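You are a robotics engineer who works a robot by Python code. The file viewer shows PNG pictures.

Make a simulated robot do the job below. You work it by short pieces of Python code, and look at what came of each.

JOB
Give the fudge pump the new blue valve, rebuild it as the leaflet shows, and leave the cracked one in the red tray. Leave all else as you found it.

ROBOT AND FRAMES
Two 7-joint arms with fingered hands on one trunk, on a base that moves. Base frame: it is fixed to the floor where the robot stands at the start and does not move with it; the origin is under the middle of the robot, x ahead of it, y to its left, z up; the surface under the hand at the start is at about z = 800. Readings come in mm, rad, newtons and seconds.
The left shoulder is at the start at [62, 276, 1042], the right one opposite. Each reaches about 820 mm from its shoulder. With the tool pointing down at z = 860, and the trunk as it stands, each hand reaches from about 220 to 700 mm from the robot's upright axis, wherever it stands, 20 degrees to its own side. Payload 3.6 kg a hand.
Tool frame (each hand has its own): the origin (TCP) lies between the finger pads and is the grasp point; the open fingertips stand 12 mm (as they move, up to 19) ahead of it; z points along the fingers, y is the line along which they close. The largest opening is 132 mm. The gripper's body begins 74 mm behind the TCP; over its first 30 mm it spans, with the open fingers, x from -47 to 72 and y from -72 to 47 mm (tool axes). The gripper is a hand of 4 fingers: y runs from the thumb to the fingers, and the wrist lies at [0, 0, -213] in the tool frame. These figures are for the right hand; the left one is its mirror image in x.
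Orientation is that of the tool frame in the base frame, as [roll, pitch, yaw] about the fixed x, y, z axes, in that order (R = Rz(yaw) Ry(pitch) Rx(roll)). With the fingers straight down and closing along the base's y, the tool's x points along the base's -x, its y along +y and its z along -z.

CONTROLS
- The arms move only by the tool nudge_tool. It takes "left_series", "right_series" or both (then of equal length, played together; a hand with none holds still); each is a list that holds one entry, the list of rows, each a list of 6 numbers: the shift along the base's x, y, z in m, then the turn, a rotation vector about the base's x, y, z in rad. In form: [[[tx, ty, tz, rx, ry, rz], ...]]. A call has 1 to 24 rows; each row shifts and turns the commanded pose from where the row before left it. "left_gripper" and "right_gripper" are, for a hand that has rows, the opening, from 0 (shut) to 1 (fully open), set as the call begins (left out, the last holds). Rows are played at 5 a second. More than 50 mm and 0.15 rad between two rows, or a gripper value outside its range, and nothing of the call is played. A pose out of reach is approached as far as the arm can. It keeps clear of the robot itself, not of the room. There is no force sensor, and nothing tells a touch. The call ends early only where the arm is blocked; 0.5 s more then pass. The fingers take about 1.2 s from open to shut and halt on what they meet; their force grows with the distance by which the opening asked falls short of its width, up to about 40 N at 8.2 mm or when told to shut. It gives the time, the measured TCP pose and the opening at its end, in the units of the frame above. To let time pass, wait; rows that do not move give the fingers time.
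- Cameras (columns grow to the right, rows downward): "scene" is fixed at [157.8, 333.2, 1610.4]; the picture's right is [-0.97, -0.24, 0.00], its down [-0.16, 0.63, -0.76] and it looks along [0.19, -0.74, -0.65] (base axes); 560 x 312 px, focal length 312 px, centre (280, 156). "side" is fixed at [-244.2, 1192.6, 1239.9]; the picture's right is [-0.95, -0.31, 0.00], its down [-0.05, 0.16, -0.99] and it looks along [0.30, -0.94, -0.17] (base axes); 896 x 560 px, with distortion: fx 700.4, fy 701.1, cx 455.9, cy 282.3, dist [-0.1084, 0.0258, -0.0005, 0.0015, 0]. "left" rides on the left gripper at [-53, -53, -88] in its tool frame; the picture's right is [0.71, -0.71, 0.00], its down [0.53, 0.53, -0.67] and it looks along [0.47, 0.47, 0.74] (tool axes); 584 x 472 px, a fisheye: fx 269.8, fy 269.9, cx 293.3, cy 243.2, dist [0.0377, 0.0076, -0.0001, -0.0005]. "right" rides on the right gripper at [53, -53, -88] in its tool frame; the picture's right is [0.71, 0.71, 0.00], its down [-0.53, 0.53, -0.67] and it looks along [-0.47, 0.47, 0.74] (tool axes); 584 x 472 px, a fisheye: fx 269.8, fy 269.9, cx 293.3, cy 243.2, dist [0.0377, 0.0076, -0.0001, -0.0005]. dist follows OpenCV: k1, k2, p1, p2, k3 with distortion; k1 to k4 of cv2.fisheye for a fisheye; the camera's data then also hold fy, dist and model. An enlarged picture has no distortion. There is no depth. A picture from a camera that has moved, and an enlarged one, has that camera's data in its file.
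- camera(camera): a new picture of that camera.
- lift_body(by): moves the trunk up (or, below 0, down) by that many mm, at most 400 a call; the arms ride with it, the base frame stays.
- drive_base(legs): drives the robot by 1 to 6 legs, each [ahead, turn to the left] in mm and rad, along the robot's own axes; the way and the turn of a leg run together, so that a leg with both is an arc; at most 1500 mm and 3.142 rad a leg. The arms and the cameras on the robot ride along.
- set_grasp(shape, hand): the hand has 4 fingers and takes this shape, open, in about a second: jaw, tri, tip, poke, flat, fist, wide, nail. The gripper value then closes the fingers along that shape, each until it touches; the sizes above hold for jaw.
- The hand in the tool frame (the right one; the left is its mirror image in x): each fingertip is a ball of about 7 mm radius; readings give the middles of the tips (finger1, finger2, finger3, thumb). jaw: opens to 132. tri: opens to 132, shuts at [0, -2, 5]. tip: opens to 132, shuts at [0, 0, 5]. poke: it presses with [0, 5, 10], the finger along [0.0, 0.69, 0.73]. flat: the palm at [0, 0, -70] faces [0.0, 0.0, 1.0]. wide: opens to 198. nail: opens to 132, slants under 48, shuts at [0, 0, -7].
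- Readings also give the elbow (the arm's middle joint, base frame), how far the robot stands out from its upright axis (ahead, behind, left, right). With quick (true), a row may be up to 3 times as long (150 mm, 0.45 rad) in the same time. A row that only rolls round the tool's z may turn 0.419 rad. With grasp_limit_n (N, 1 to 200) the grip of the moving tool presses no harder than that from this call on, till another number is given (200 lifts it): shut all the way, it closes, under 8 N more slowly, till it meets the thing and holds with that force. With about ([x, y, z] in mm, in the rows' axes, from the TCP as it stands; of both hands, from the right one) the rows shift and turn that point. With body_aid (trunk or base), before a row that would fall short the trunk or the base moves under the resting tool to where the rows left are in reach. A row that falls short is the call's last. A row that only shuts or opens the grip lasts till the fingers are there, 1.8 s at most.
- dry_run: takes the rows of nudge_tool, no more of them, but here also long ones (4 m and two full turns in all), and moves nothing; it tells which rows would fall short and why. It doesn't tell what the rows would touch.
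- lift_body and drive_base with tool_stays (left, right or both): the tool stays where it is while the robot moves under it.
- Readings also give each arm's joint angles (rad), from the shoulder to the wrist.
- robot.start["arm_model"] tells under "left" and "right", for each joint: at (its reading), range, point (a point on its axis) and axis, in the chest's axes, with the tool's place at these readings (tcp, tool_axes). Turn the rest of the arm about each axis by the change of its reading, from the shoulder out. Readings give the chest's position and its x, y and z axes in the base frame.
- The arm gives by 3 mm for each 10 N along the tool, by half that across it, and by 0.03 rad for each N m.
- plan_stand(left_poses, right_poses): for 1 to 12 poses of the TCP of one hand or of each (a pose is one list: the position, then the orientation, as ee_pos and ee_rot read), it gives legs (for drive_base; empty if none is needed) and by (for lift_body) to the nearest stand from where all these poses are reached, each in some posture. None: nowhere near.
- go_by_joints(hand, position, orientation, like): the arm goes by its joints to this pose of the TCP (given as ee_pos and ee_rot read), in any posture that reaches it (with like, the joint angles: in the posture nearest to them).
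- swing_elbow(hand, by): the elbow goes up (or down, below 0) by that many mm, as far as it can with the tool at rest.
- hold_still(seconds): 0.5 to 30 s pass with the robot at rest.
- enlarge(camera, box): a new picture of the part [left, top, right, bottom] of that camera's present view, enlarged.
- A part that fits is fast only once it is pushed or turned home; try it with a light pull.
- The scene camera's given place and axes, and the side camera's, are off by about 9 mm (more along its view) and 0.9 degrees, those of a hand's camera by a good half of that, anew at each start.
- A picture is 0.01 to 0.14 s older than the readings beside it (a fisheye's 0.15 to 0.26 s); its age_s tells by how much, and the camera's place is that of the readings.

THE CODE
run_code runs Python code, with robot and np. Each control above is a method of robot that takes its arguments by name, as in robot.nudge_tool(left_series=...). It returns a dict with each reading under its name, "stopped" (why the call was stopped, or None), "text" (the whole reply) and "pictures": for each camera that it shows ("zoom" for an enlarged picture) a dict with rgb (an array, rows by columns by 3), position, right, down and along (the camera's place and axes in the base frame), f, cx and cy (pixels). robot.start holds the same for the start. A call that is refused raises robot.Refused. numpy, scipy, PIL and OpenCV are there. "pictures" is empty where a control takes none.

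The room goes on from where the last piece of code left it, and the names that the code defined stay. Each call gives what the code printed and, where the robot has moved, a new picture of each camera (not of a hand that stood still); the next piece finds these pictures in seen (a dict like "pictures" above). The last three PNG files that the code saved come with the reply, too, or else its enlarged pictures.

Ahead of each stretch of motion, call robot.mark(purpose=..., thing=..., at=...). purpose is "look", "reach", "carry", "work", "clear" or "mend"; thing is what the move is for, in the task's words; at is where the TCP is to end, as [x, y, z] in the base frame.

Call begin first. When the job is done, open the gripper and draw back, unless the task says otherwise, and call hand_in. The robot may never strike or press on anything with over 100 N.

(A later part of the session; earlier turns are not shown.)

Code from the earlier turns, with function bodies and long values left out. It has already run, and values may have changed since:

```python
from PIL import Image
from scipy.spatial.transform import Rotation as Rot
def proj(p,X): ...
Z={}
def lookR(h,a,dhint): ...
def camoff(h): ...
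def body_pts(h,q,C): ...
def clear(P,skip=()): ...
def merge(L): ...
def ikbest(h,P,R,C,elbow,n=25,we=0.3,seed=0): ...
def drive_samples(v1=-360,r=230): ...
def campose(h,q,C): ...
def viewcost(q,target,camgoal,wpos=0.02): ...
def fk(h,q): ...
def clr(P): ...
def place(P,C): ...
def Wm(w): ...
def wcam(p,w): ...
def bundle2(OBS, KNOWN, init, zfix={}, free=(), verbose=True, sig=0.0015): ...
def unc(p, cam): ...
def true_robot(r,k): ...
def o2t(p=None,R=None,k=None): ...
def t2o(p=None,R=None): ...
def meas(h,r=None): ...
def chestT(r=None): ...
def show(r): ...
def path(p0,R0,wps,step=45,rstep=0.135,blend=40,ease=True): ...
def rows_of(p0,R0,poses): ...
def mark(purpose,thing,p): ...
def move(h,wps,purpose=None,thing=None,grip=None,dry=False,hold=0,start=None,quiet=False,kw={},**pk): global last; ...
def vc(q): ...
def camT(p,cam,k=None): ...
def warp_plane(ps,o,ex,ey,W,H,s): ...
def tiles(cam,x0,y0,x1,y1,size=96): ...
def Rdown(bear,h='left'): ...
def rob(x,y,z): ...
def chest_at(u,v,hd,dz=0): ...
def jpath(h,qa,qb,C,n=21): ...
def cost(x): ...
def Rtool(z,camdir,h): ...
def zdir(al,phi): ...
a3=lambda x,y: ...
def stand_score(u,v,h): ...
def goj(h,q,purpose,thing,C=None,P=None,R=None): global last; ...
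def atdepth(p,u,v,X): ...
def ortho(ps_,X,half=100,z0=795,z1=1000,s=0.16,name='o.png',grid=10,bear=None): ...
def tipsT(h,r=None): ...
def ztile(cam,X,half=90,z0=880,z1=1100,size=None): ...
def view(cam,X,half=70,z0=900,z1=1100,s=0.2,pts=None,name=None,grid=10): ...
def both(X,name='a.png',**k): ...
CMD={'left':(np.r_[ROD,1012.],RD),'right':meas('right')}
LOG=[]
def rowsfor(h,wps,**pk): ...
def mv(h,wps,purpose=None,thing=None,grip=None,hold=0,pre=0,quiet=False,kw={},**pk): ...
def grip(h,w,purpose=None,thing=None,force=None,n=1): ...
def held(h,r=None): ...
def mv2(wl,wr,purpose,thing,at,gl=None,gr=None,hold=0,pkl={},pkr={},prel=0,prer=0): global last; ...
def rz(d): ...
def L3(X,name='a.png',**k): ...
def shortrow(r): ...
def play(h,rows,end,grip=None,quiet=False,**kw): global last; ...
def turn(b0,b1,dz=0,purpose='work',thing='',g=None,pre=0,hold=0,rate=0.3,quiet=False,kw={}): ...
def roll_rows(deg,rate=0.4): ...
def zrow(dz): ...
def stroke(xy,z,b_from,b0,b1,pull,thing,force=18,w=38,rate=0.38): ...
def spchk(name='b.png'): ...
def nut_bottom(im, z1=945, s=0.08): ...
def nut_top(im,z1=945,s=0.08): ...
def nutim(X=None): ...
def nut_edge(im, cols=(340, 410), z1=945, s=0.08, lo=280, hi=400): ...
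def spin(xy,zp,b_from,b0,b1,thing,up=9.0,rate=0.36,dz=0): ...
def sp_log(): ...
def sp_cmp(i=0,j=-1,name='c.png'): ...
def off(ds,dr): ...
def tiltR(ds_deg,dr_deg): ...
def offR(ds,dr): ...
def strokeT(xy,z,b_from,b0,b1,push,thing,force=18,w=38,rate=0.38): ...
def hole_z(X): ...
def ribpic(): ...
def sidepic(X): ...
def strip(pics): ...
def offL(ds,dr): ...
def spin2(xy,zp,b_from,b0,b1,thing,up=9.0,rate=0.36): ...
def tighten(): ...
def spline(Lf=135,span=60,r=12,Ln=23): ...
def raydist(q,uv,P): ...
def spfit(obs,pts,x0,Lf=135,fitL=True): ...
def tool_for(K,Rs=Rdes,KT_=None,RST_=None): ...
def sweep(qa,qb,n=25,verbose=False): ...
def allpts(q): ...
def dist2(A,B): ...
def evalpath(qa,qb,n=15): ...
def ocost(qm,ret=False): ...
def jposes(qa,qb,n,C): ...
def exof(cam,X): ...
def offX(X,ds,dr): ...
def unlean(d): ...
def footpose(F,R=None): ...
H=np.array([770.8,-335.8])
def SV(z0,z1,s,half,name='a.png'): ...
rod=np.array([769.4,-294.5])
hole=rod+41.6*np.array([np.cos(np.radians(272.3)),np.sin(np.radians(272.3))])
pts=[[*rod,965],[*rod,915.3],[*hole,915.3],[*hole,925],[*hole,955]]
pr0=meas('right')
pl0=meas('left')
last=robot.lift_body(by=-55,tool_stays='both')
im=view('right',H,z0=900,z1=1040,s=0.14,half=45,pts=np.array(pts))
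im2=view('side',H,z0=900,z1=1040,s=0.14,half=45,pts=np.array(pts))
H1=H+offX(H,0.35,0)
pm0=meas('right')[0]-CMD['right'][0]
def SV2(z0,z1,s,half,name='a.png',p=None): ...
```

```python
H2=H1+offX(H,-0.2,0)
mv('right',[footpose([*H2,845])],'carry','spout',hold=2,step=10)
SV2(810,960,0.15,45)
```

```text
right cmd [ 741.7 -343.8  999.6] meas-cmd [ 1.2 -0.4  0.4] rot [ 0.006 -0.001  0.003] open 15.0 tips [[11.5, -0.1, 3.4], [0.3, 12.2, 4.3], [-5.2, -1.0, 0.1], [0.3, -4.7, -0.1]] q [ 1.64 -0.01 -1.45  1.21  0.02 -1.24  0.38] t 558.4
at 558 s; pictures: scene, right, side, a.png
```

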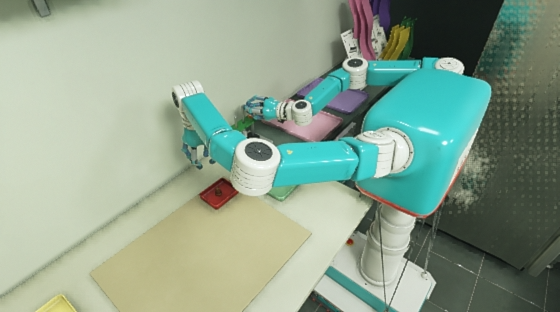

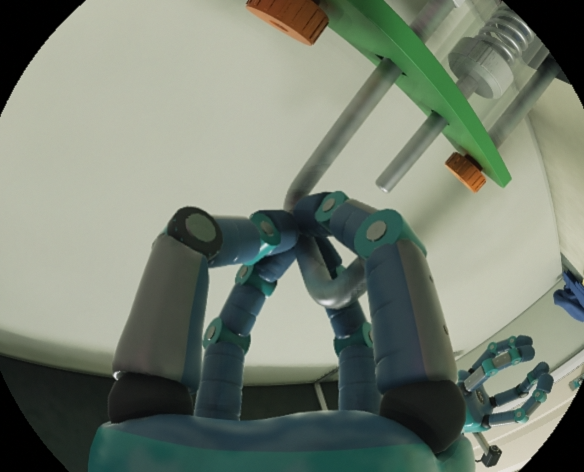

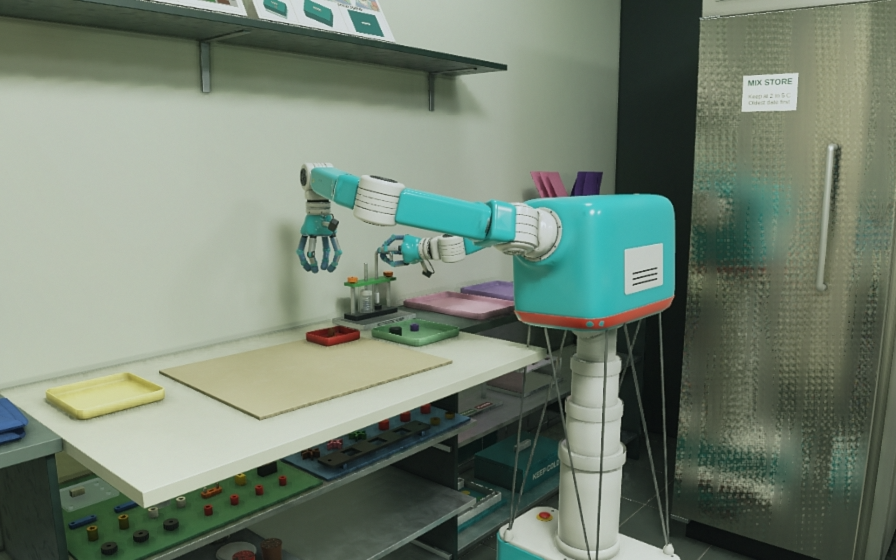

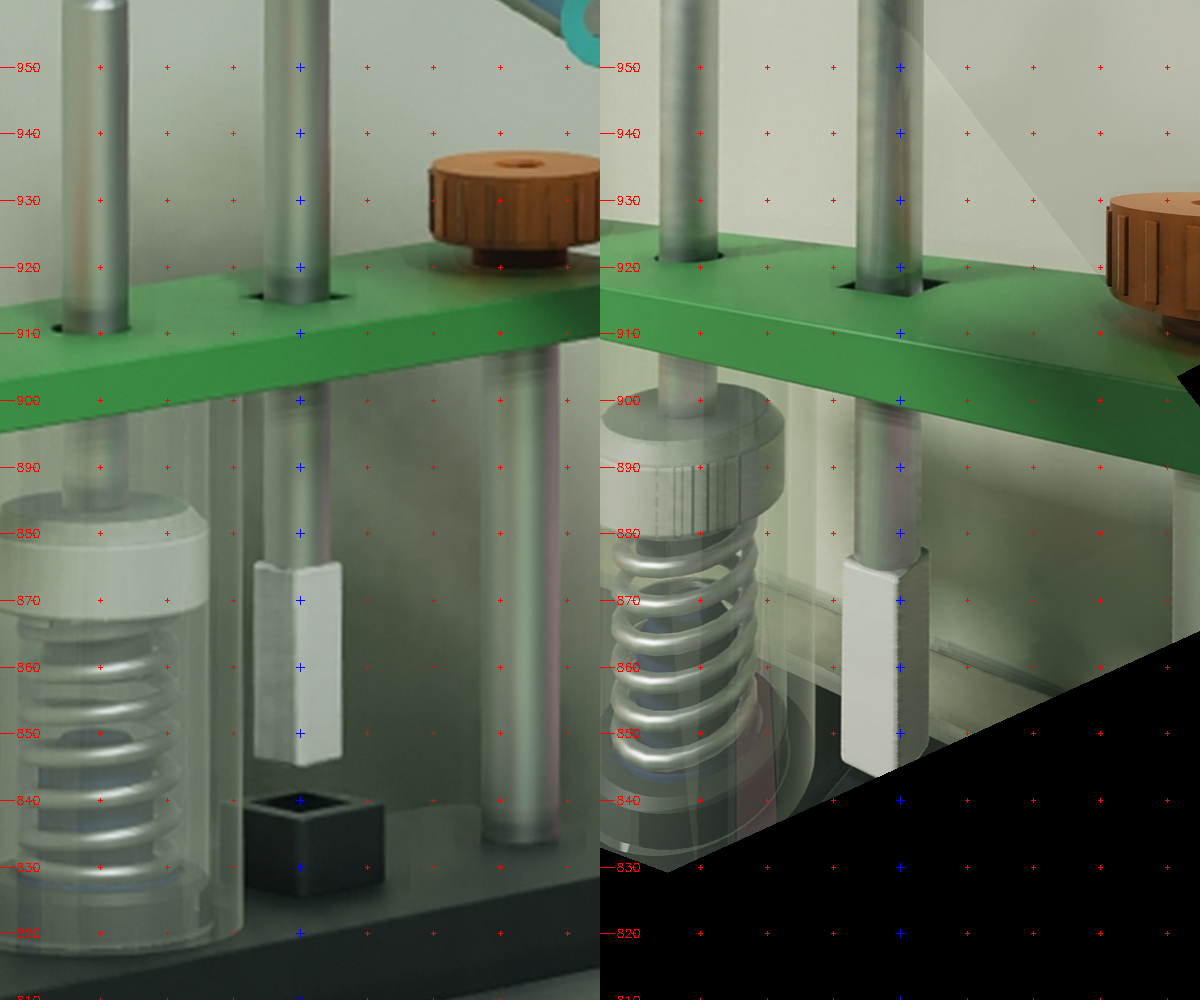

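```python
H3=H2+offX(H,0.6,0.3)
print(H3)
mv('right',[footpose([*H3,843]),footpose([*H3,833])],'carry','spout',hold=2,step=4)
SV2(810,960,0.15,45)
```

```text
[ 770.383 -336.433]
right cmd [ 741.4 -344.4  987.6] meas-cmd [-1.  -1.  -0.4] rot [ 0.006 -0.001  0.001] open 14.8 tips [[11.5, -0.1, 3.4], [0.3, 12.2, 4.3], [-5.2, -1.0, 0.1], [0.3, -4.7, -0.1]] q [ 1.62 -0.02 -1.47  1.21  0.   -1.25  0.4 ] t 559.8
at 560 s; pictures: scene, right, side, a.png
```

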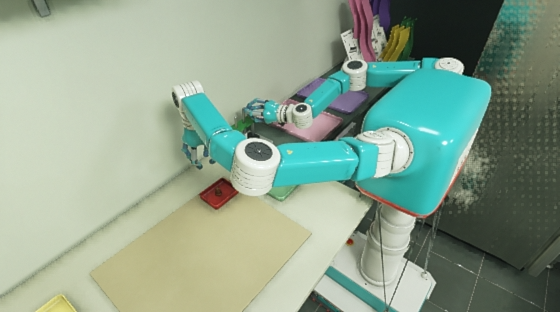

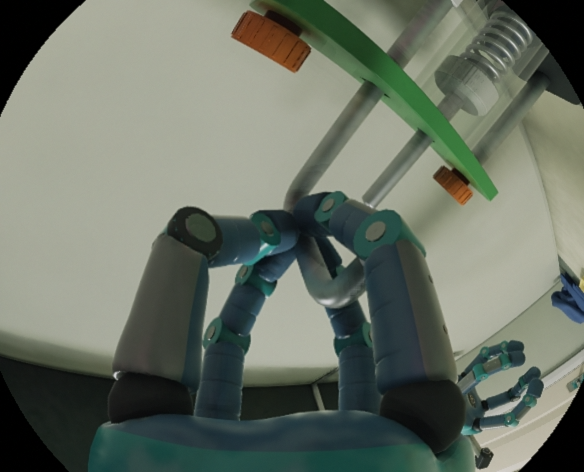

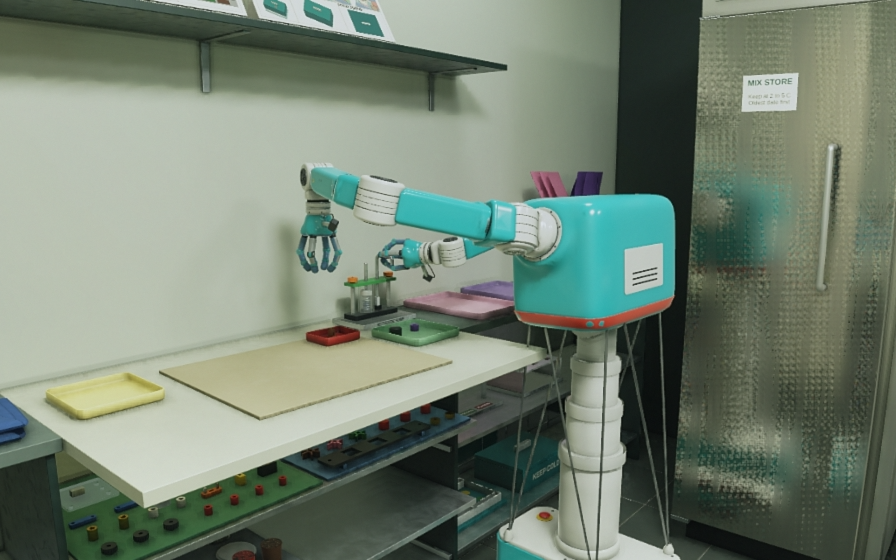

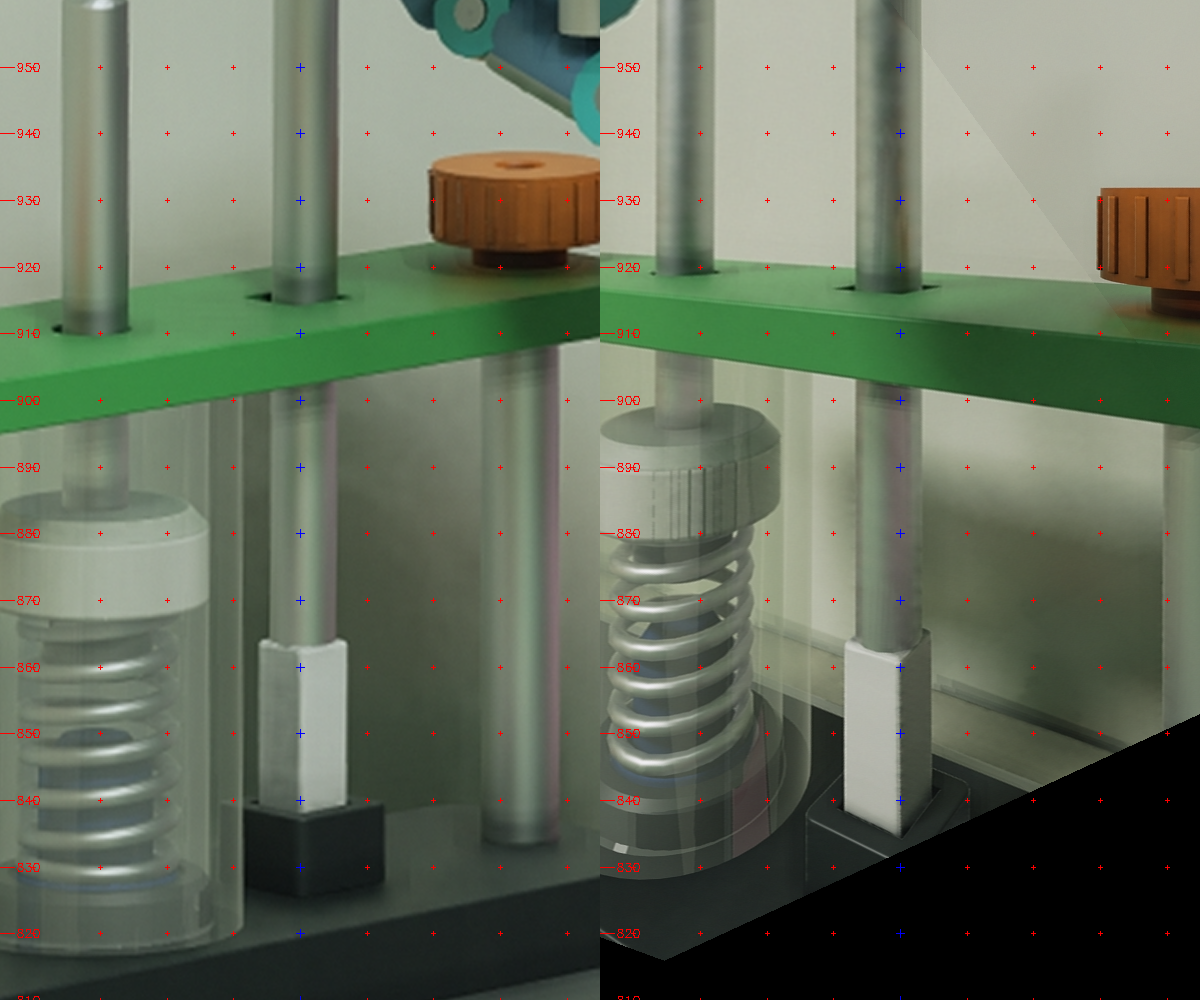

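```python
H4=H3+np.array([0.4,0.3])
mv('right',[footpose([*H4,817])],'carry','spout',hold=2,step=5)
SV2(810,1000,0.2,70)
import glob,os
print(sorted(glob.glob('*.png'),key=os.path.getmtime))
```

```text
right cmd [ 741.8 -344.1  971.6] meas-cmd [ 1.2 -0.7  0.2] rot [ 0.006 -0.001  0.003] open 14.8 tips [[11.5, -0.1, 3.4], [0.3, 12.2, 4.3], [-5.2, -1.0, 0.1], [0.3, -4.7, -0.1]] q [ 1.62 -0.03 -1.5   1.19 -0.   -1.24  0.44] t 561.5
['td_scene.png', 'td_right.png', 'td_left.png', 'td_scene0.png', 'td_scene800.png', 'td_side0.png', 'td.png', 'tdl.png', 'tdr.png', 'tds.png', 'leaf1.png', 'leaf1a.png', 'leaf1b.png', 'leaf1c.png', 'leaf1d.png', 'title.png', 'tdl8.png', 'c.png', 'b.png', 'a.png']
at 562 s; pictures: scene, right, side, a.png
```

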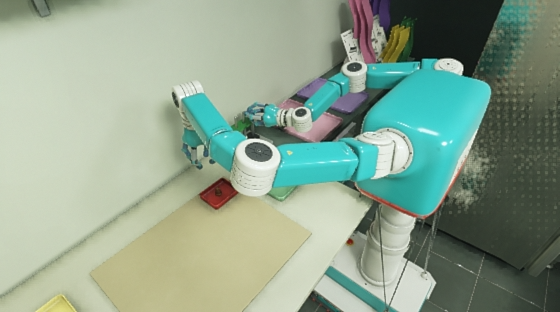

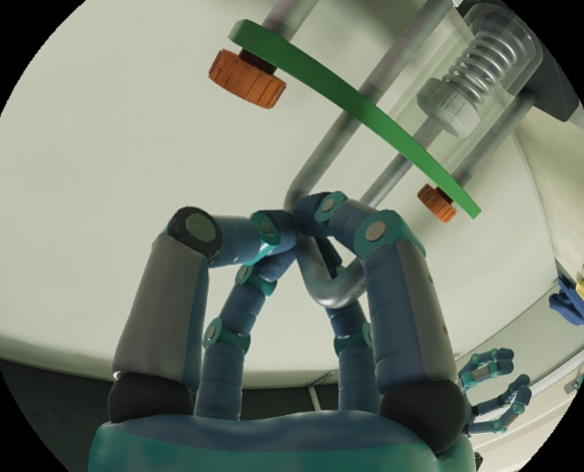

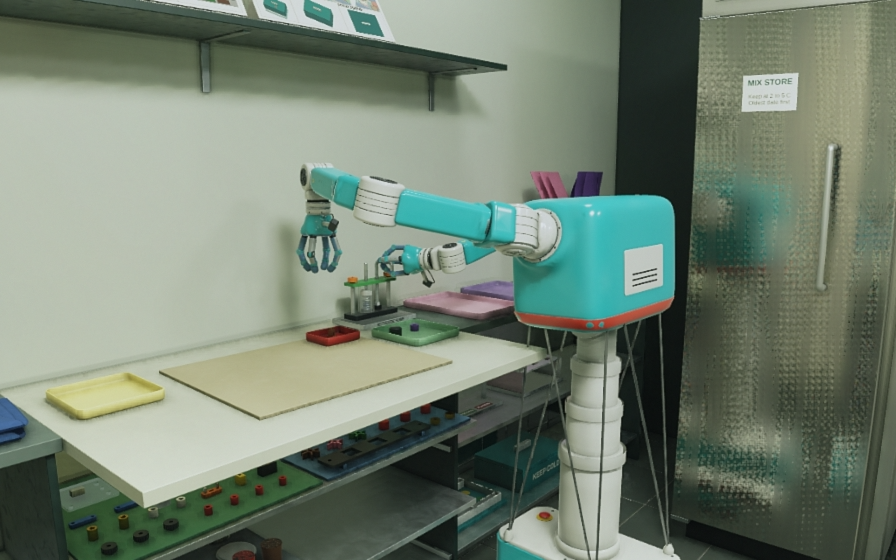

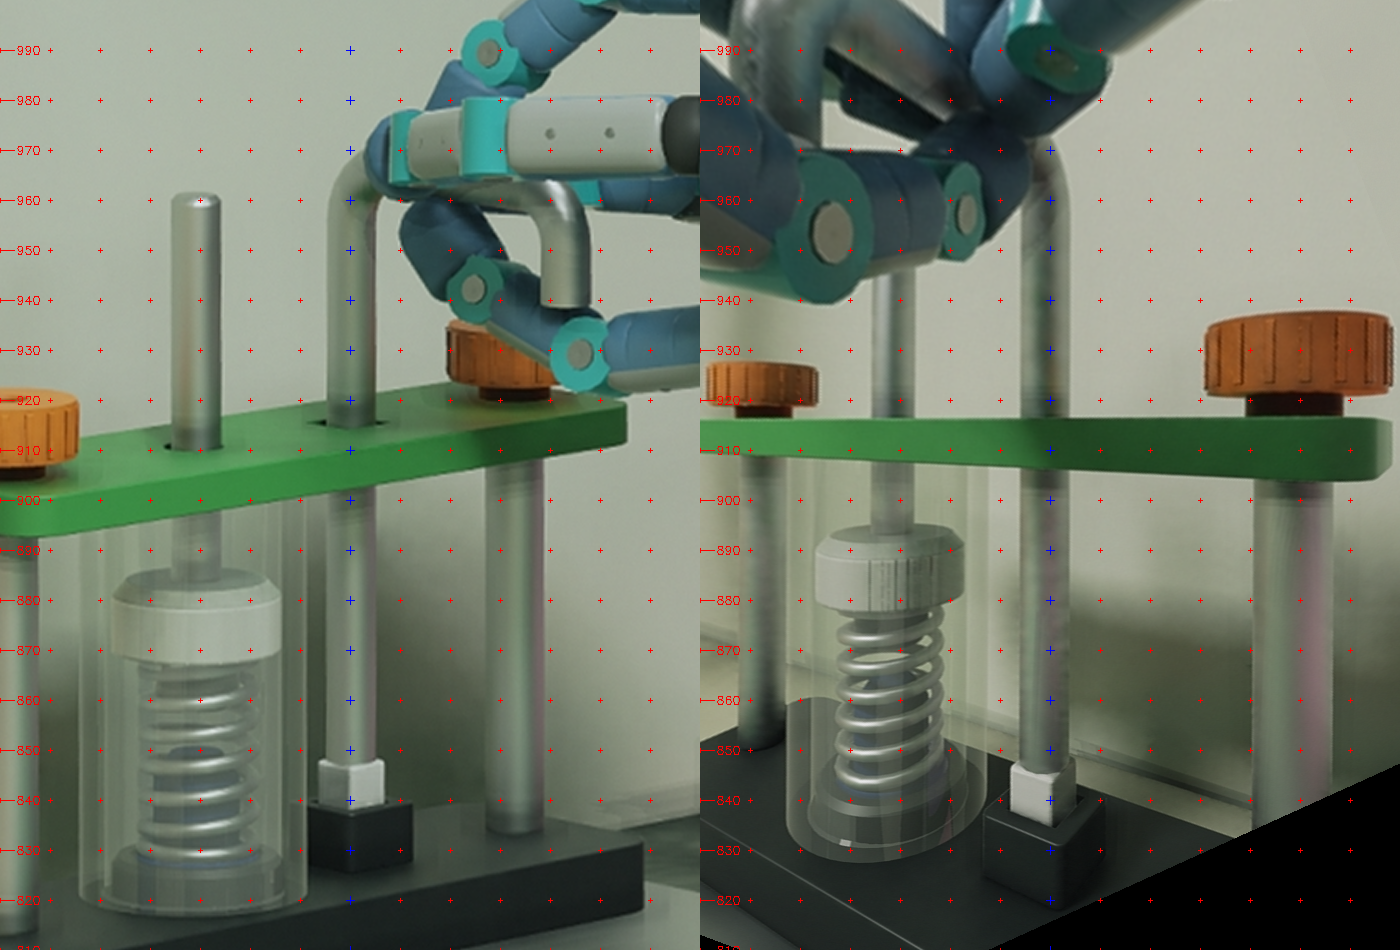

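```python
mv('right',[footpose([*H4,810])],'carry','spout',hold=2,step=3.5)
SV2(810,1000,0.2,70)
SV2(820,860,0.06,22,name='b.png')
```

```text
right cmd [ 741.8 -344.1  964.6] meas-cmd [0.3 0.7 2.5] rot [ 0.008 -0.003  0.   ] open 14.8 tips [[11.5, -0.1, 3.4], [0.3, 12.2, 4.3], [-5.2, -1.0, 0.1], [0.3, -4.7, -0.1]] q [ 1.61 -0.04 -1.51  1.18 -0.01 -1.23  0.44] t 562.4
at 562 s; pictures: scene, right, side, a.png, b.png
```

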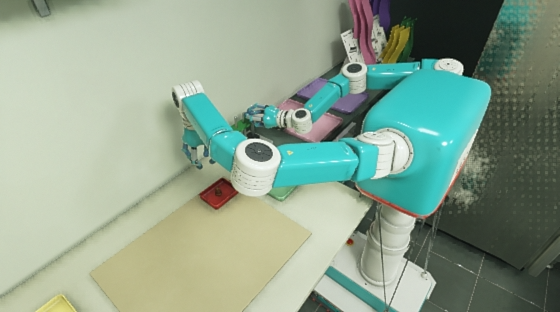

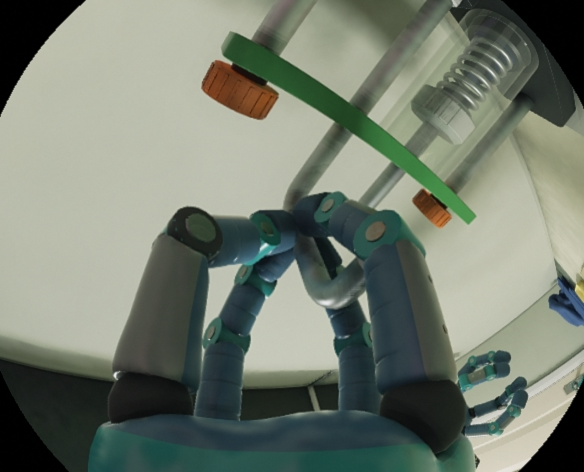

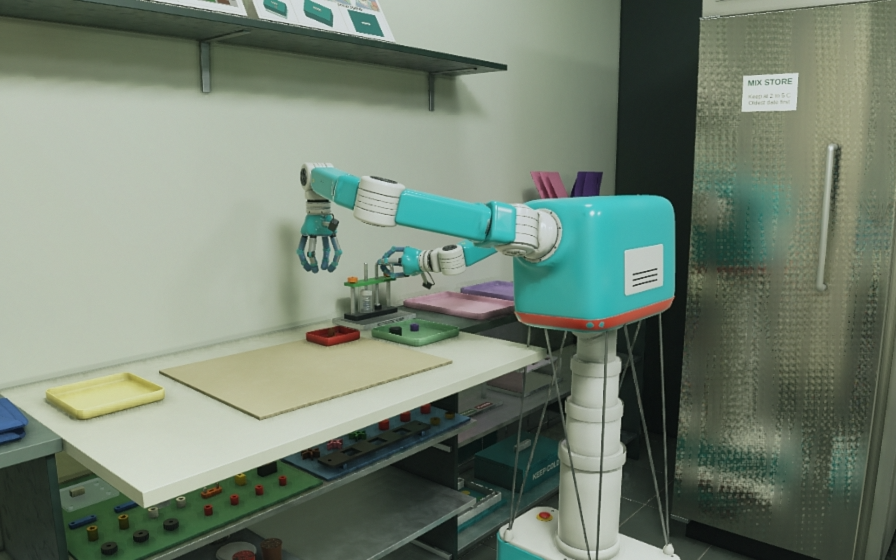

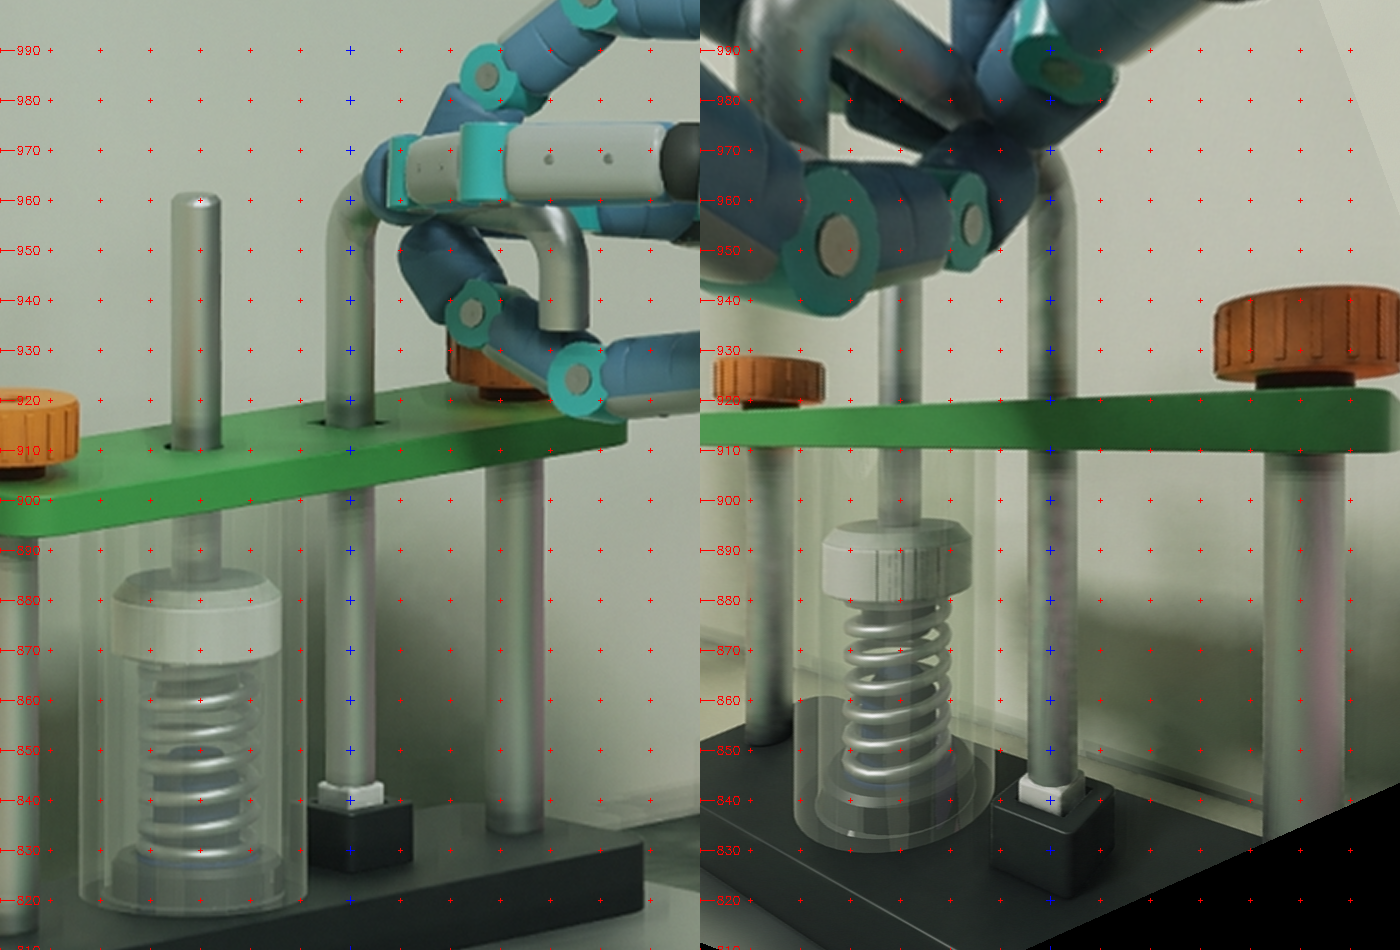

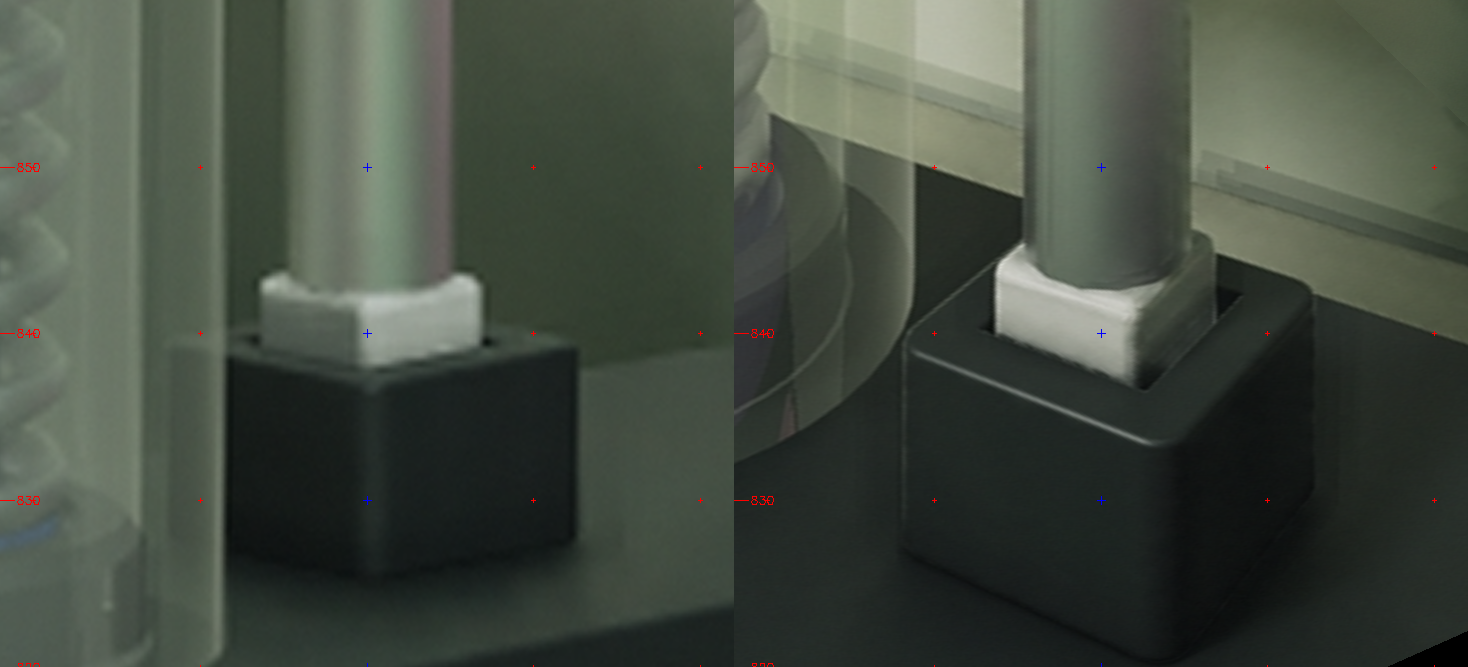

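```python
found=[]
def scan(n,v,d=0):
    if isinstance(v,dict) and 'rgb' in v and 'position' in v:
        found.append((n,v)); return
    if d>2: return
    if isinstance(v,dict):
        for k,x in list(v.items())[:60]: scan(f'{n}[{k!r}]',x,d+1)
    elif isinstance(v,(list,tuple)) and len(v)<60:
        for k,x in enumerate(v): scan(f'{n}[{k}]',x,d+1)
for n,v in list(globals().items()):
    if n in('found','last','seen','LOG'): continue
    scan(n,v)
for n,v in found: print(n,v['rgb'].shape,round(v['f']),np.round(v['position']))
```

```text
S0['scene'] (312, 560, 3) 312 [ 158.  333. 1610.]
S0['right'] (472, 584, 3) 270 [ 303. -380. 1035.]
S0['left'] (472, 584, 3) 270 [ 503.    8. 1058.]
S0['side'] (560, 896, 3) 700 [-244. 1193. 1240.]
sc (312, 560, 3) 312 [ 158.  333. 1610.]
sd (560, 896, 3) 700 [-244. 1193. 1240.]
rc (472, 584, 3) 270 [ 303. -380. 1035.]
st['pictures']['scene'] (312, 560, 3) 312 [ 158.  333. 1610.]
st['pictures']['right'] (472, 584, 3) 270 [ 303. -380. 1035.]
st['pictures']['left'] (472, 584, 3) 270 [ 503.    8. 1058.]
st['pictures']['side'] (560, 896, 3) 700 [-244. 1193. 1240.]
Z['a'] (312, 560, 3) 1025 [ 158.  333. 1610.]
Z['b'] (312, 560, 3) 910 [ 158.  333. 1610.]
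Z['c'] (563, 896, 3) 2651 [-244. 1193. 1240.]
Z['rv'] (584, 584, 3) 1443 [ 303. -380. 1035.]
Z['rm'] (584, 584, 3) 986 [ 303. -380. 1035.]
Z['lm'] (584, 584, 3) 1821 [ 503.    8. 1058.]
Z['pump_side0'] (563, 896, 3) 4622 [-244. 1193. 1240.]
Z['pump_scene0'] (312, 560, 3) 1570 [ 158.  333. 1610.]
Z['leaf0'] (584, 584, 3) 447 [-268. -899. 1216.]
Z['a1'] (563, 896, 3) 3678 [-244. 1193. 1240.]
Z['b1'] (312, 560, 3) 1145 [ 158.  333. 1610.]
Z['l2'] (584, 584, 3) 325 [ 235. -700. 1183.]
Z['r2'] (584, 584, 3) 1393 [-162. -882. 1052.]
Z['r3'] (584, 584, 3) 285 [-162. -882. 1052.]
Z['l4'] (584, 584, 3) 1038 [ 353. -404. 1183.]
Z['r4'] (584, 584, 3) 681 [ 229. -821. 1053.]
Z['l4b'] (584, 584, 3) 697 [ 353. -404. 1183.]
Z['s4'] (563, 896, 3) 3674 [-244. 1193. 1240.]
Z['r4b'] (584, 584, 3) 1413 [ 229. -821. 1053.]
Z['c4'] (312, 560, 3) 869 [ 158.  333. 1610.]
Z['ps'] (563, 896, 3) 5463 [-244. 1193. 1240.]
Z['l5'] (584, 584, 3) 423 [ 509. -545. 1101.]
Z['knob_on'] (584, 584, 3) 662 [ 520. -530. 1052.]
Z['knob_park'] (584, 584, 3) 662 [ 364. -413.  904.]
Z['rs'] (584, 584, 3) 1422 [ 229. -823. 1010.]
Z['sp_pre'] (584, 584, 3) 503 [ 443. -718. 1004.]
Z['sp_pre2'] (584, 584, 3) 503 [ 460. -705.  983.]
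Z['sp_hold'] (584, 584, 3) 503 [ 478. -710.  968.]
Z['sp_open'] (584, 584, 3) 503 [ 465. -700.  977.]
Z['sp_open2'] (584, 584, 3) 503 [ 478. -709.  968.]
Z['sp_out'] (584, 584, 3) 435 [ 478. -710. 1082.]
Z['sp_out_tip'] (584, 584, 3) 915 [ 478. -710. 1082.]
Z['collar_on'] (584, 584, 3) 662 [ 507. -550. 1020.]
Z['collar_up'] (584, 584, 3) 662 [ 508. -550. 1078.]
Z['collar_park'] (584, 584, 3) 662 [ 334. -476.  907.]
Z['sp_chk'] (584, 584, 3) 435 [ 291. -733. 1025.]
Z['sp_chk2'] (584, 584, 3) 503 [ 291. -733. 1025.]
Z['sp_chk3'] (584, 584, 3) 308 [ 292. -734. 1024.]
Z['nutR_park'] (584, 584, 3) 662 [ 269. -448.  906.]
zv (584, 584, 3) 1443 [ 303. -380. 1035.]
zm (584, 584, 3) 986 [ 303. -380. 1035.]
zl (584, 584, 3) 1821 [ 503.    8. 1058.]
OBS[0][1] (312, 560, 3) 1025 [ 158.  333. 1610.]
OBS[1][1] (312, 560, 3) 1025 [ 158.  333. 1610.]
OBS[2][1] (312, 560, 3) 1025 [ 158.  333. 1610.]
OBS[3][1] (312, 560, 3) 1025 [ 158.  333. 1610.]
OBS[4][1] (312, 560, 3) 910 [ 158.  333. 1610.]
OBS[5][1] (312, 560, 3) 910 [ 158.  333. 1610.]
OBS[6][1] (312, 560, 3) 910 [ 158.  333. 1610.]
OBS[7][1] (312, 560, 3) 910 [ 158.  333. 1610.]
OBS[8][1] (563, 896, 3) 2651 [-244. 1193. 1240.]
OBS[9][1] (563, 896, 3) 2651 [-244. 1193. 1240.]
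OBS[10][1] (563, 896, 3) 2651 [-244. 1193. 1240.]
OBS[11][1] (563, 896, 3) 2651 [-244. 1193. 1240.]
OBS[12][1] (563, 896, 3) 2651 [-244. 1193. 1240.]
OBS[13][1] (584, 584, 3) 1443 [ 303. -380. 1035.]
OBS[14][1] (472, 584, 3) 270 [ 303. -380. 1035.]
OBS[15][1] (472, 584, 3) 270 [ 503.    8. 1058.]
scc (312, 560, 3) 312 [ 161.  328. 1605.]
sdc (560, 896, 3) 700 [-247. 1193. 1241.]
zc (312, 560, 3) 1217 [ 161.  328. 1605.]
S1['scene'] (312, 560, 3) 312 [ 158.  333. 1610.]
S1['right'] (472, 584, 3) 270 [-564. -579. 1195.]
S1['left'] (472, 584, 3) 270 [-268. -899. 1216.]
S1['side'] (560, 896, 3) 700 [-244. 1193. 1240.]
zs0 (563, 896, 3) 2602 [-244. 1193. 1240.]
zsc (312, 560, 3) 312 [ 158.  333. 1610.]
zsd (560, 896, 3) 700 [-244. 1193. 1240.]
zs_r (563, 896, 3) 2602 [-244. 1193. 1240.]
zc_r (312, 560, 3) 1217 [ 158.  333. 1610.]
ps (563, 896, 3) 4641 [-244. 1193. 1240.]
pc (312, 560, 3) 1498 [ 158.  333. 1610.]
S['scene'] (312, 560, 3) 312 [ 158.  333. 1610.]
S['right'] (472, 584, 3) 270 [-564. -579. 1195.]
S['left'] (472, 584, 3) 270 [-268. -899. 1216.]
S['side'] (560, 896, 3) 700 [-244. 1193. 1240.]
S2['scene'] (312, 560, 3) 312 [ 158.  333. 1610.]
S2['right'] (472, 584, 3) 270 [-566. -578. 1195.]
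S2['left'] (472, 584, 3) 270 [ -130. -1239.  1143.]
S2['side'] (560, 896, 3) 700 [-244. 1193. 1240.]
LT1[0] (584, 584, 3) 1215 [  352. -1222.  1146.]
LT1[1] (584, 584, 3) 1468 [  352. -1222.  1146.]
LT1[2] (584, 584, 3) 1532 [  352. -1222.  1146.]
LT1[3] (584, 584, 3) 1422 [  352. -1222.  1146.]
LT1[4] (584, 584, 3) 1304 [  352. -1222.  1146.]
LT1[5] (584, 584, 3) 1537 [  352. -1222.  1146.]
LT1[6] (584, 584, 3) 1605 [  352. -1222.  1146.]
LT1[7] (584, 584, 3) 1496 [  352. -1222.  1146.]
LT1[8] (584, 584, 3) 1198 [  352. -1222.  1146.]
LT1[9] (584, 584, 3) 1442 [  352. -1222.  1146.]
LT1[10] (584, 584, 3) 1508 [  352. -1222.  1146.]
LT1[11] (584, 584, 3) 1410 [  352. -1222.  1146.]
lc (472, 584, 3) 270 [ 107. -954. 1221.]
sd1 (560, 896, 3) 700 [-707.  982. 1237.]
sc1 (312, 560, 3) 312 [  11.  365. 1604.]
rc1 (472, 584, 3) 270 [-275. -755. 1191.]
zb (563, 896, 3) 2036 [-707.  982. 1237.]
S3['scene'] (312, 560, 3) 312 [ 158.  333. 1610.]
S3['right'] (472, 584, 3) 270 [-161. -881. 1052.]
S3['left'] (472, 584, 3) 270 [ 236. -701. 1183.]
S3['side'] (560, 896, 3) 700 [-244. 1193. 1240.]
l3 (472, 584, 3) 270 [ 505. -545. 1184.]
S4['left'] (472, 584, 3) 270 [ 353. -404. 1183.]
S4['right'] (472, 584, 3) 270 [ 229. -821. 1053.]
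l4 (584, 584, 3) 697 [ 486. -227. 1189.]
RTl[0] (584, 584, 3) 1243 [ 551. -656. 1051.]
RTl[1] (584, 584, 3) 1465 [ 551. -656. 1051.]
RTl[2] (584, 584, 3) 1653 [ 551. -656. 1051.]
RTl[3] (584, 584, 3) 1314 [ 551. -656. 1051.]
RTl[4] (584, 584, 3) 1534 [ 551. -656. 1051.]
RTl[5] (584, 584, 3) 1711 [ 551. -656. 1051.]
lz (584, 584, 3) 423 [ 685. -292. 1107.]
rs (584, 584, 3) 1422 [ 552. -658. 1008.]
pr (584, 584, 3) 199 [ 290. -734. 1026.]
l0 (584, 584, 3) 662 [ 598. -607. 1021.]
l1 (584, 584, 3) 662 [ 471. -638. 1022.]
qs (312, 560, 3) 974 [   7.  364. 1602.]
p2 (563, 896, 3) 6860 [-244. 1193. 1240.]
qd (563, 896, 3) 6860 [-708.  981. 1233.]
qs_ (563, 896, 3) 4641 [-708.  981. 1233.]
qc_ (312, 560, 3) 1498 [   7.  364. 1602.]
qr_ (584, 584, 3) 199 [ 574. -553. 1024.]
obs[0][0] (563, 896, 3) 4641 [-708.  981. 1233.]
obs[1][0] (563, 896, 3) 4641 [-708.  981. 1233.]
obs[2][0] (563, 896, 3) 4641 [-708.  981. 1233.]
obs[3][0] (563, 896, 3) 4641 [-708.  981. 1233.]
obs[4][0] (563, 896, 3) 4641 [-708.  981. 1233.]
obs[5][0] (563, 896, 3) 4641 [-708.  981. 1233.]
obs[6][0] (563, 896, 3) 4641 [-708.  981. 1233.]
obs[7][0] (584, 584, 3) 199 [ 574. -553. 1024.]
obs[8][0] (584, 584, 3) 199 [ 574. -553. 1024.]
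obs[9][0] (584, 584, 3) 199 [ 574. -553. 1024.]
obs[10][0] (584, 584, 3) 199 [ 574. -553. 1024.]
obs[11][0] (584, 584, 3) 199 [ 574. -553. 1024.]
obs[12][0] (584, 584, 3) 199 [ 574. -553. 1024.]
obs[13][0] (584, 584, 3) 199 [ 574. -553. 1024.]
obs[14][0] (312, 560, 3) 1498 [   7.  364. 1602.]
obs[15][0] (312, 560, 3) 1498 [   7.  364. 1602.]
obs[16][0] (312, 560, 3) 1498 [   7.  364. 1602.]
obs[17][0] (312, 560, 3) 1498 [   7.  364. 1602.]
obs[18][0] (312, 560, 3) 1498 [   7.  364. 1602.]
r_['pictures']['right'] (472, 584, 3) 270 [ 290. -734. 1026.]
pf (472, 584, 3) 270 [ 290. -734. 1026.]
qf (472, 584, 3) 270 [ 574. -553. 1024.]
at 562 s; pictures: none, as the robot has not moved
```

```python
def old_view(p,cam,X,half,z0,z1,s):
    im,ex=ortho([camT(p,cam)],np.array([X[0],X[1],0.]),half,z0,z1,s,name=None); return im
a=old_view(Z['ps'],'side',H,55,810,990,0.18); b=view('side',H,z0=810,z1=990,s=0.18,half=55)
Image.fromarray(np.hstack([a,b])).save('a.png')
Image.fromarray(np.hstack([Z['rs']['rgb'],Z['sp_open2']['rgb']])).save('b.png')
```

```text
at 562 s; pictures: a.png, b.png
```

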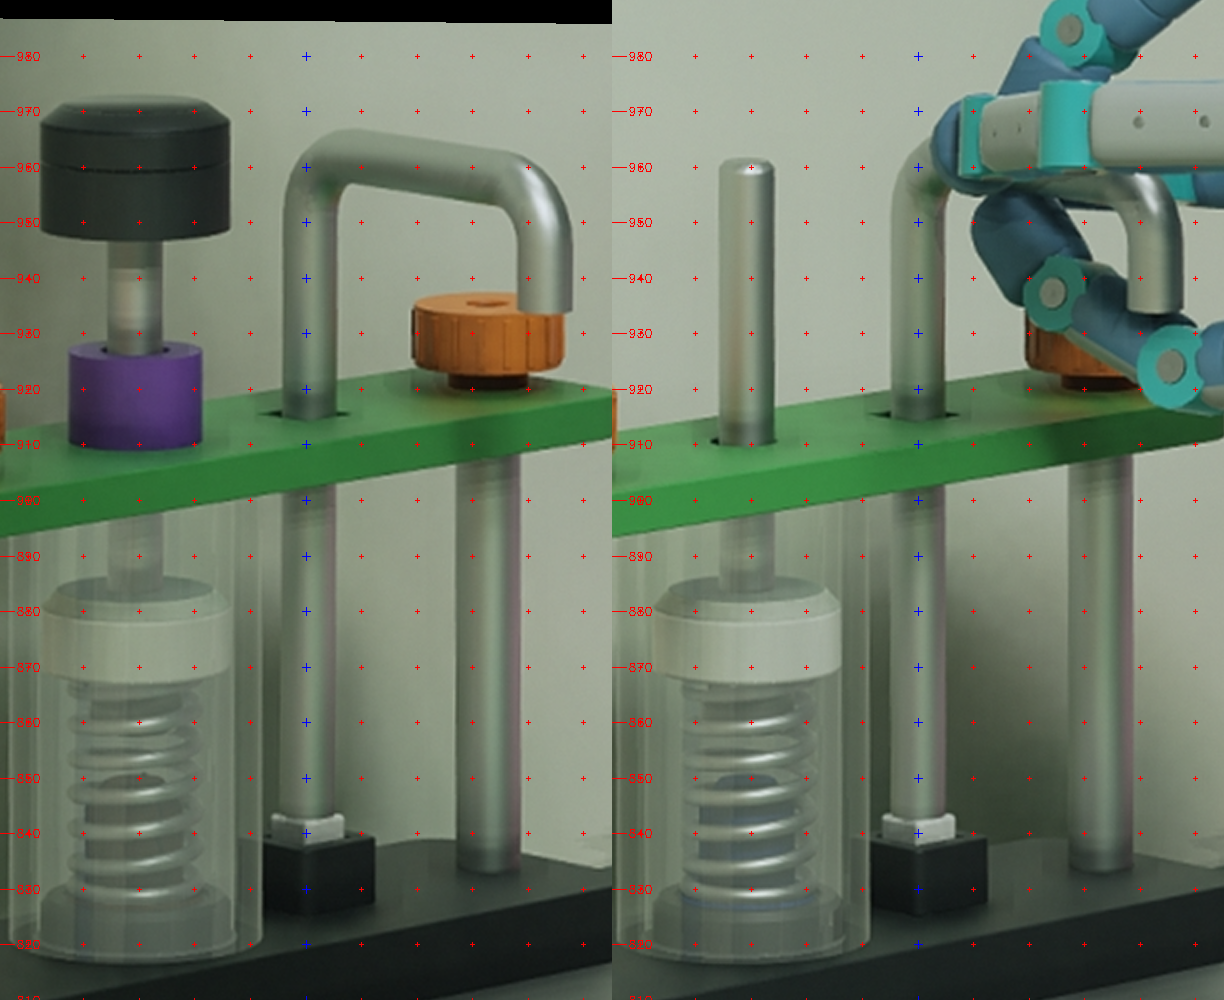

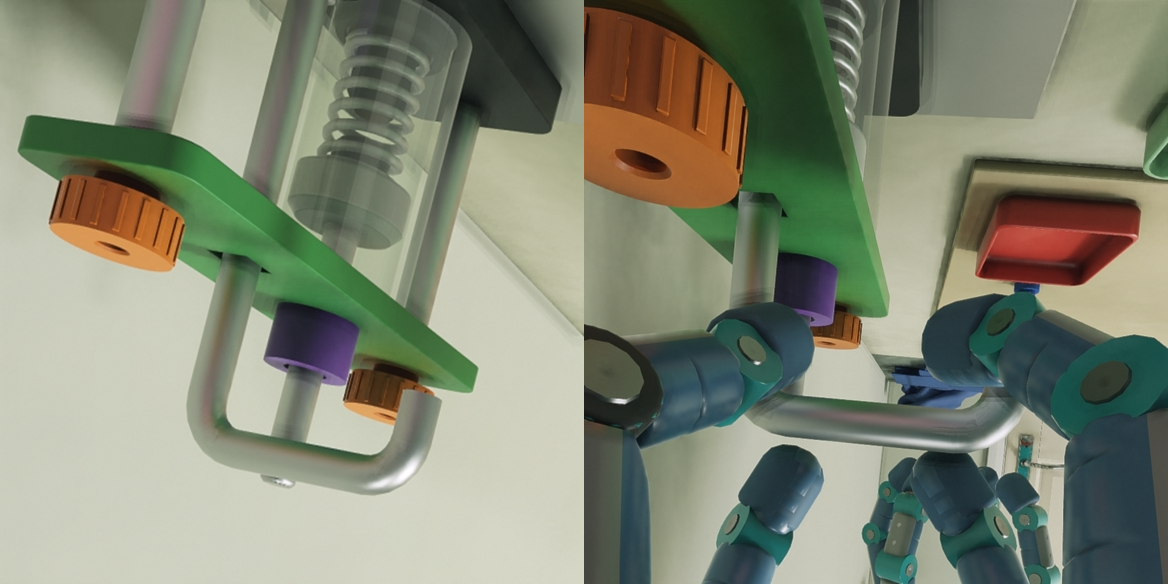

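```python
for h,end,r in LOG:
    if h=='right':
        print(r['time'],np.round(end[0]),np.round(end[1][:,2],2),'elbow',o2t(r['right_elbow'])[0].round(),np.round(r['right_joint angles'],2))
```

```text
53.4 [ 736. -348.  974.] [ 0.29  0.65 -0.71] elbow [ 480. -691. 1056.] [ 1.31 -0.12 -0.51  0.87 -2.26  1.13  1.73]
54.5 [ 739. -341.  967.] [ 0.29  0.65 -0.71] elbow [ 481. -685. 1068.] [ 1.35 -0.12 -0.57  0.8  -2.19  1.06  1.72]
56.4 [ 739. -341.  967.] [ 0.29  0.65 -0.71] elbow [ 477. -685. 1066.] [ 1.35 -0.12 -0.57  0.79 -2.19  1.06  1.72]
61.4 [ 739. -343.  968.] [ 0.11  0.74 -0.66] elbow [ 487. -679. 1101.] [ 1.47 -0.1  -0.65  0.51 -1.7   1.02  1.41]
63.7 [ 739. -343.  968.] [ 0.11  0.74 -0.66] elbow [ 488. -679. 1102.] [ 1.47 -0.1  -0.65  0.51 -1.7   1.02  1.41]
65.8 [ 739. -343. 1024.] [ 0.11  0.74 -0.66] elbow [ 494. -686. 1128.] [ 1.54 -0.05 -0.65  0.58 -1.69  1.09  1.51]
68.7 [ 740. -343. 1080.] [ 0.11  0.74 -0.66] elbow [ 490. -679. 1171.] [ 1.7  -0.02 -0.73  0.49 -1.52  1.13  1.51]
125.1 [ 677. -510. 1024.] [ 0.71  0.24 -0.67] elbow [ 473. -785.  991.] [ 1.04  0.13 -0.66  1.86 -2.86  1.77  3.01]
544.3 [ 503. -338. 1080.] [-0.09  0.99 -0.13] elbow [ 434. -767.  942.] [ 0.87  0.04 -0.68  1.82 -1.9   0.88  1.78]
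552.6 [ 742. -344. 1079.] [ 0.96  0.27 -0.1 ] elbow [ 497. -686. 1149.] [ 1.68  0.   -1.44  1.22  0.09 -1.23  0.36]
555.9 [ 742. -344. 1065.] [ 0.96  0.27 -0.1 ] elbow [ 500. -686. 1120.] [ 1.75  0.04 -1.38  1.26  0.14 -1.26  0.3 ]
558.4 [ 742. -344. 1000.] [ 0.96  0.27 -0.1 ] elbow [ 502. -685. 1077.] [ 1.64 -0.01 -1.45  1.21  0.02 -1.24  0.38]
559.8 [ 741. -344.  988.] [ 0.96  0.27 -0.1 ] elbow [ 498. -685. 1069.] [ 1.62 -0.02 -1.47  1.21  0.   -1.25  0.4 ]
561.5 [ 742. -344.  972.] [ 0.96  0.27 -0.1 ] elbow [ 497. -681. 1060.] [ 1.62 -0.03 -1.5   1.19 -0.   -1.24  0.44]
562.4 [ 742. -344.  965.] [ 0.96  0.27 -0.1 ] elbow [ 491. -681. 1062.] [ 1.61 -0.04 -1.51  1.18 -0.01 -1.23  0.44]
at 562 s; pictures: none, as the robot has not moved
```

```python
p0,R0=CMD['right']
def rollz(R,deg): return R@Rot.from_euler('z',deg,degrees=True).as_matrix()
def yawb(R,deg): return Rot.from_euler('z',deg,degrees=True).as_matrix()@R
Rr=rollz(R0,-33)
def campose(p,R):
    c=p+R@np.array([53,-53,-88.]); 
    return dict(position=c,right=R@np.array([.71,.71,0]),down=R@np.array([-.53,.53,-.67]),along=R@np.array([-.47,.47,.74]),f=269.8,fy=269.9,cx=293.3,cy=243.2,model='fisheye',dist=[0.0377,0.0076,-0.0001,-0.0005])
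for P,yw in [((660,-470,1050),20),((660,-480,1060),25),((650,-470,1050),15),((670,-480,1060),30)]:
    Rp=yawb(Rr,yw); c=campose(np.array(P,float),Rp)
    print(P,yw,'cam',c['position'].round(),'px',proj(c,[[*rod,990],[*rod,965],[*rod,920],[770.8,-335.8,963],[710,-338,963],[710,-338,940]]).round().tolist())
PARK=(np.array([660,-480,1060.]),yawb(Rr,22))
wps=[(p0+[-9,0,1.5],rollz(R0,-30)),(p0+[-72,-2,4],Rr),PARK]
poses=move('right',wps,dry=True,start=CMD['right'],step=30,blend=20)
noz=np.array([710,-338,940.]); bend=np.array([712,-338,962.])
for p,R in poses: print(p.round(),'nozzle in tool',(R.T@(noz-p)).round(),'bend',(R.T@(bend-p)).round())
```

```text
(660, -470, 1050) 20 cam [ 627. -579. 1028.] px [[354.0, 162.0], [373.0, 154.0], [408.0, 140.0], [374.0, 133.0], [401.0, 182.0], [423.0, 173.0]]
(660, -480, 1060) 25 cam [ 636. -591. 1038.] px [[356.0, 148.0], [375.0, 140.0], [409.0, 127.0], [377.0, 120.0], [405.0, 169.0], [425.0, 161.0]]
(650, -470, 1050) 15 cam [ 607. -575. 1028.] px [[356.0, 169.0], [376.0, 162.0], [409.0, 148.0], [375.0, 139.0], [402.0, 185.0], [423.0, 177.0]]
(670, -480, 1060) 30 cam [ 656. -593. 1038.] px [[354.0, 140.0], [373.0, 132.0], [408.0, 119.0], [377.0, 114.0], [404.0, 166.0], [425.0, 158.0]]
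13 rows
every row is in reach
right fingertips at the last pose, as now bent (base frame): [[407.0, -705.0, 1050.0], [404.0, -691.0, 1056.0], [403.0, -700.0, 1065.0], [404.0, -707.0, 1062.0]]
[ 741. -344.  965.] nozzle in tool [ 29.  10. -25.] bend [  7.  13. -25.]
[ 738. -344.  965.] nozzle in tool [ 28.  13. -23.] bend [  6.  13. -23.]
[ 736. -344.  966.] nozzle in tool [ 26.  16. -21.] bend [  4.  13. -21.]
[ 734. -344.  966.] nozzle in tool [ 24.  19. -19.] bend [  3.  13. -19.]
[ 721. -344.  967.] nozzle in tool [23. 17. -6.] bend [ 2. 10. -6.]
[ 692. -345.  968.] nozzle in tool [23. 11. 22.] bend [ 3.  3. 21.]
[ 670. -351.  972.] nozzle in tool [25. 11. 45.] bend [ 5.  3. 45.]
[ 668. -374.  988.] nozzle in tool [33. 33. 57.] bend [12. 24. 56.]
[ 666. -397. 1004.] nozzle in tool [40. 54. 70.] bend [20. 45. 70.]
[ 664. -421. 1019.] nozzle in tool [48. 73. 87.] bend [28. 65. 86.]
[ 663. -444. 1035.] nozzle in tool [ 57.  91. 105.] bend [ 36.  82. 105.]
[ 661. -467. 1051.] nozzle in tool [ 66. 106. 126.] bend [ 45.  97. 125.]
[ 660. -480. 1060.] nozzle in tool [ 71. 114. 138.] bend [ 51. 105. 137.]
at 562 s; pictures: scene, side
```

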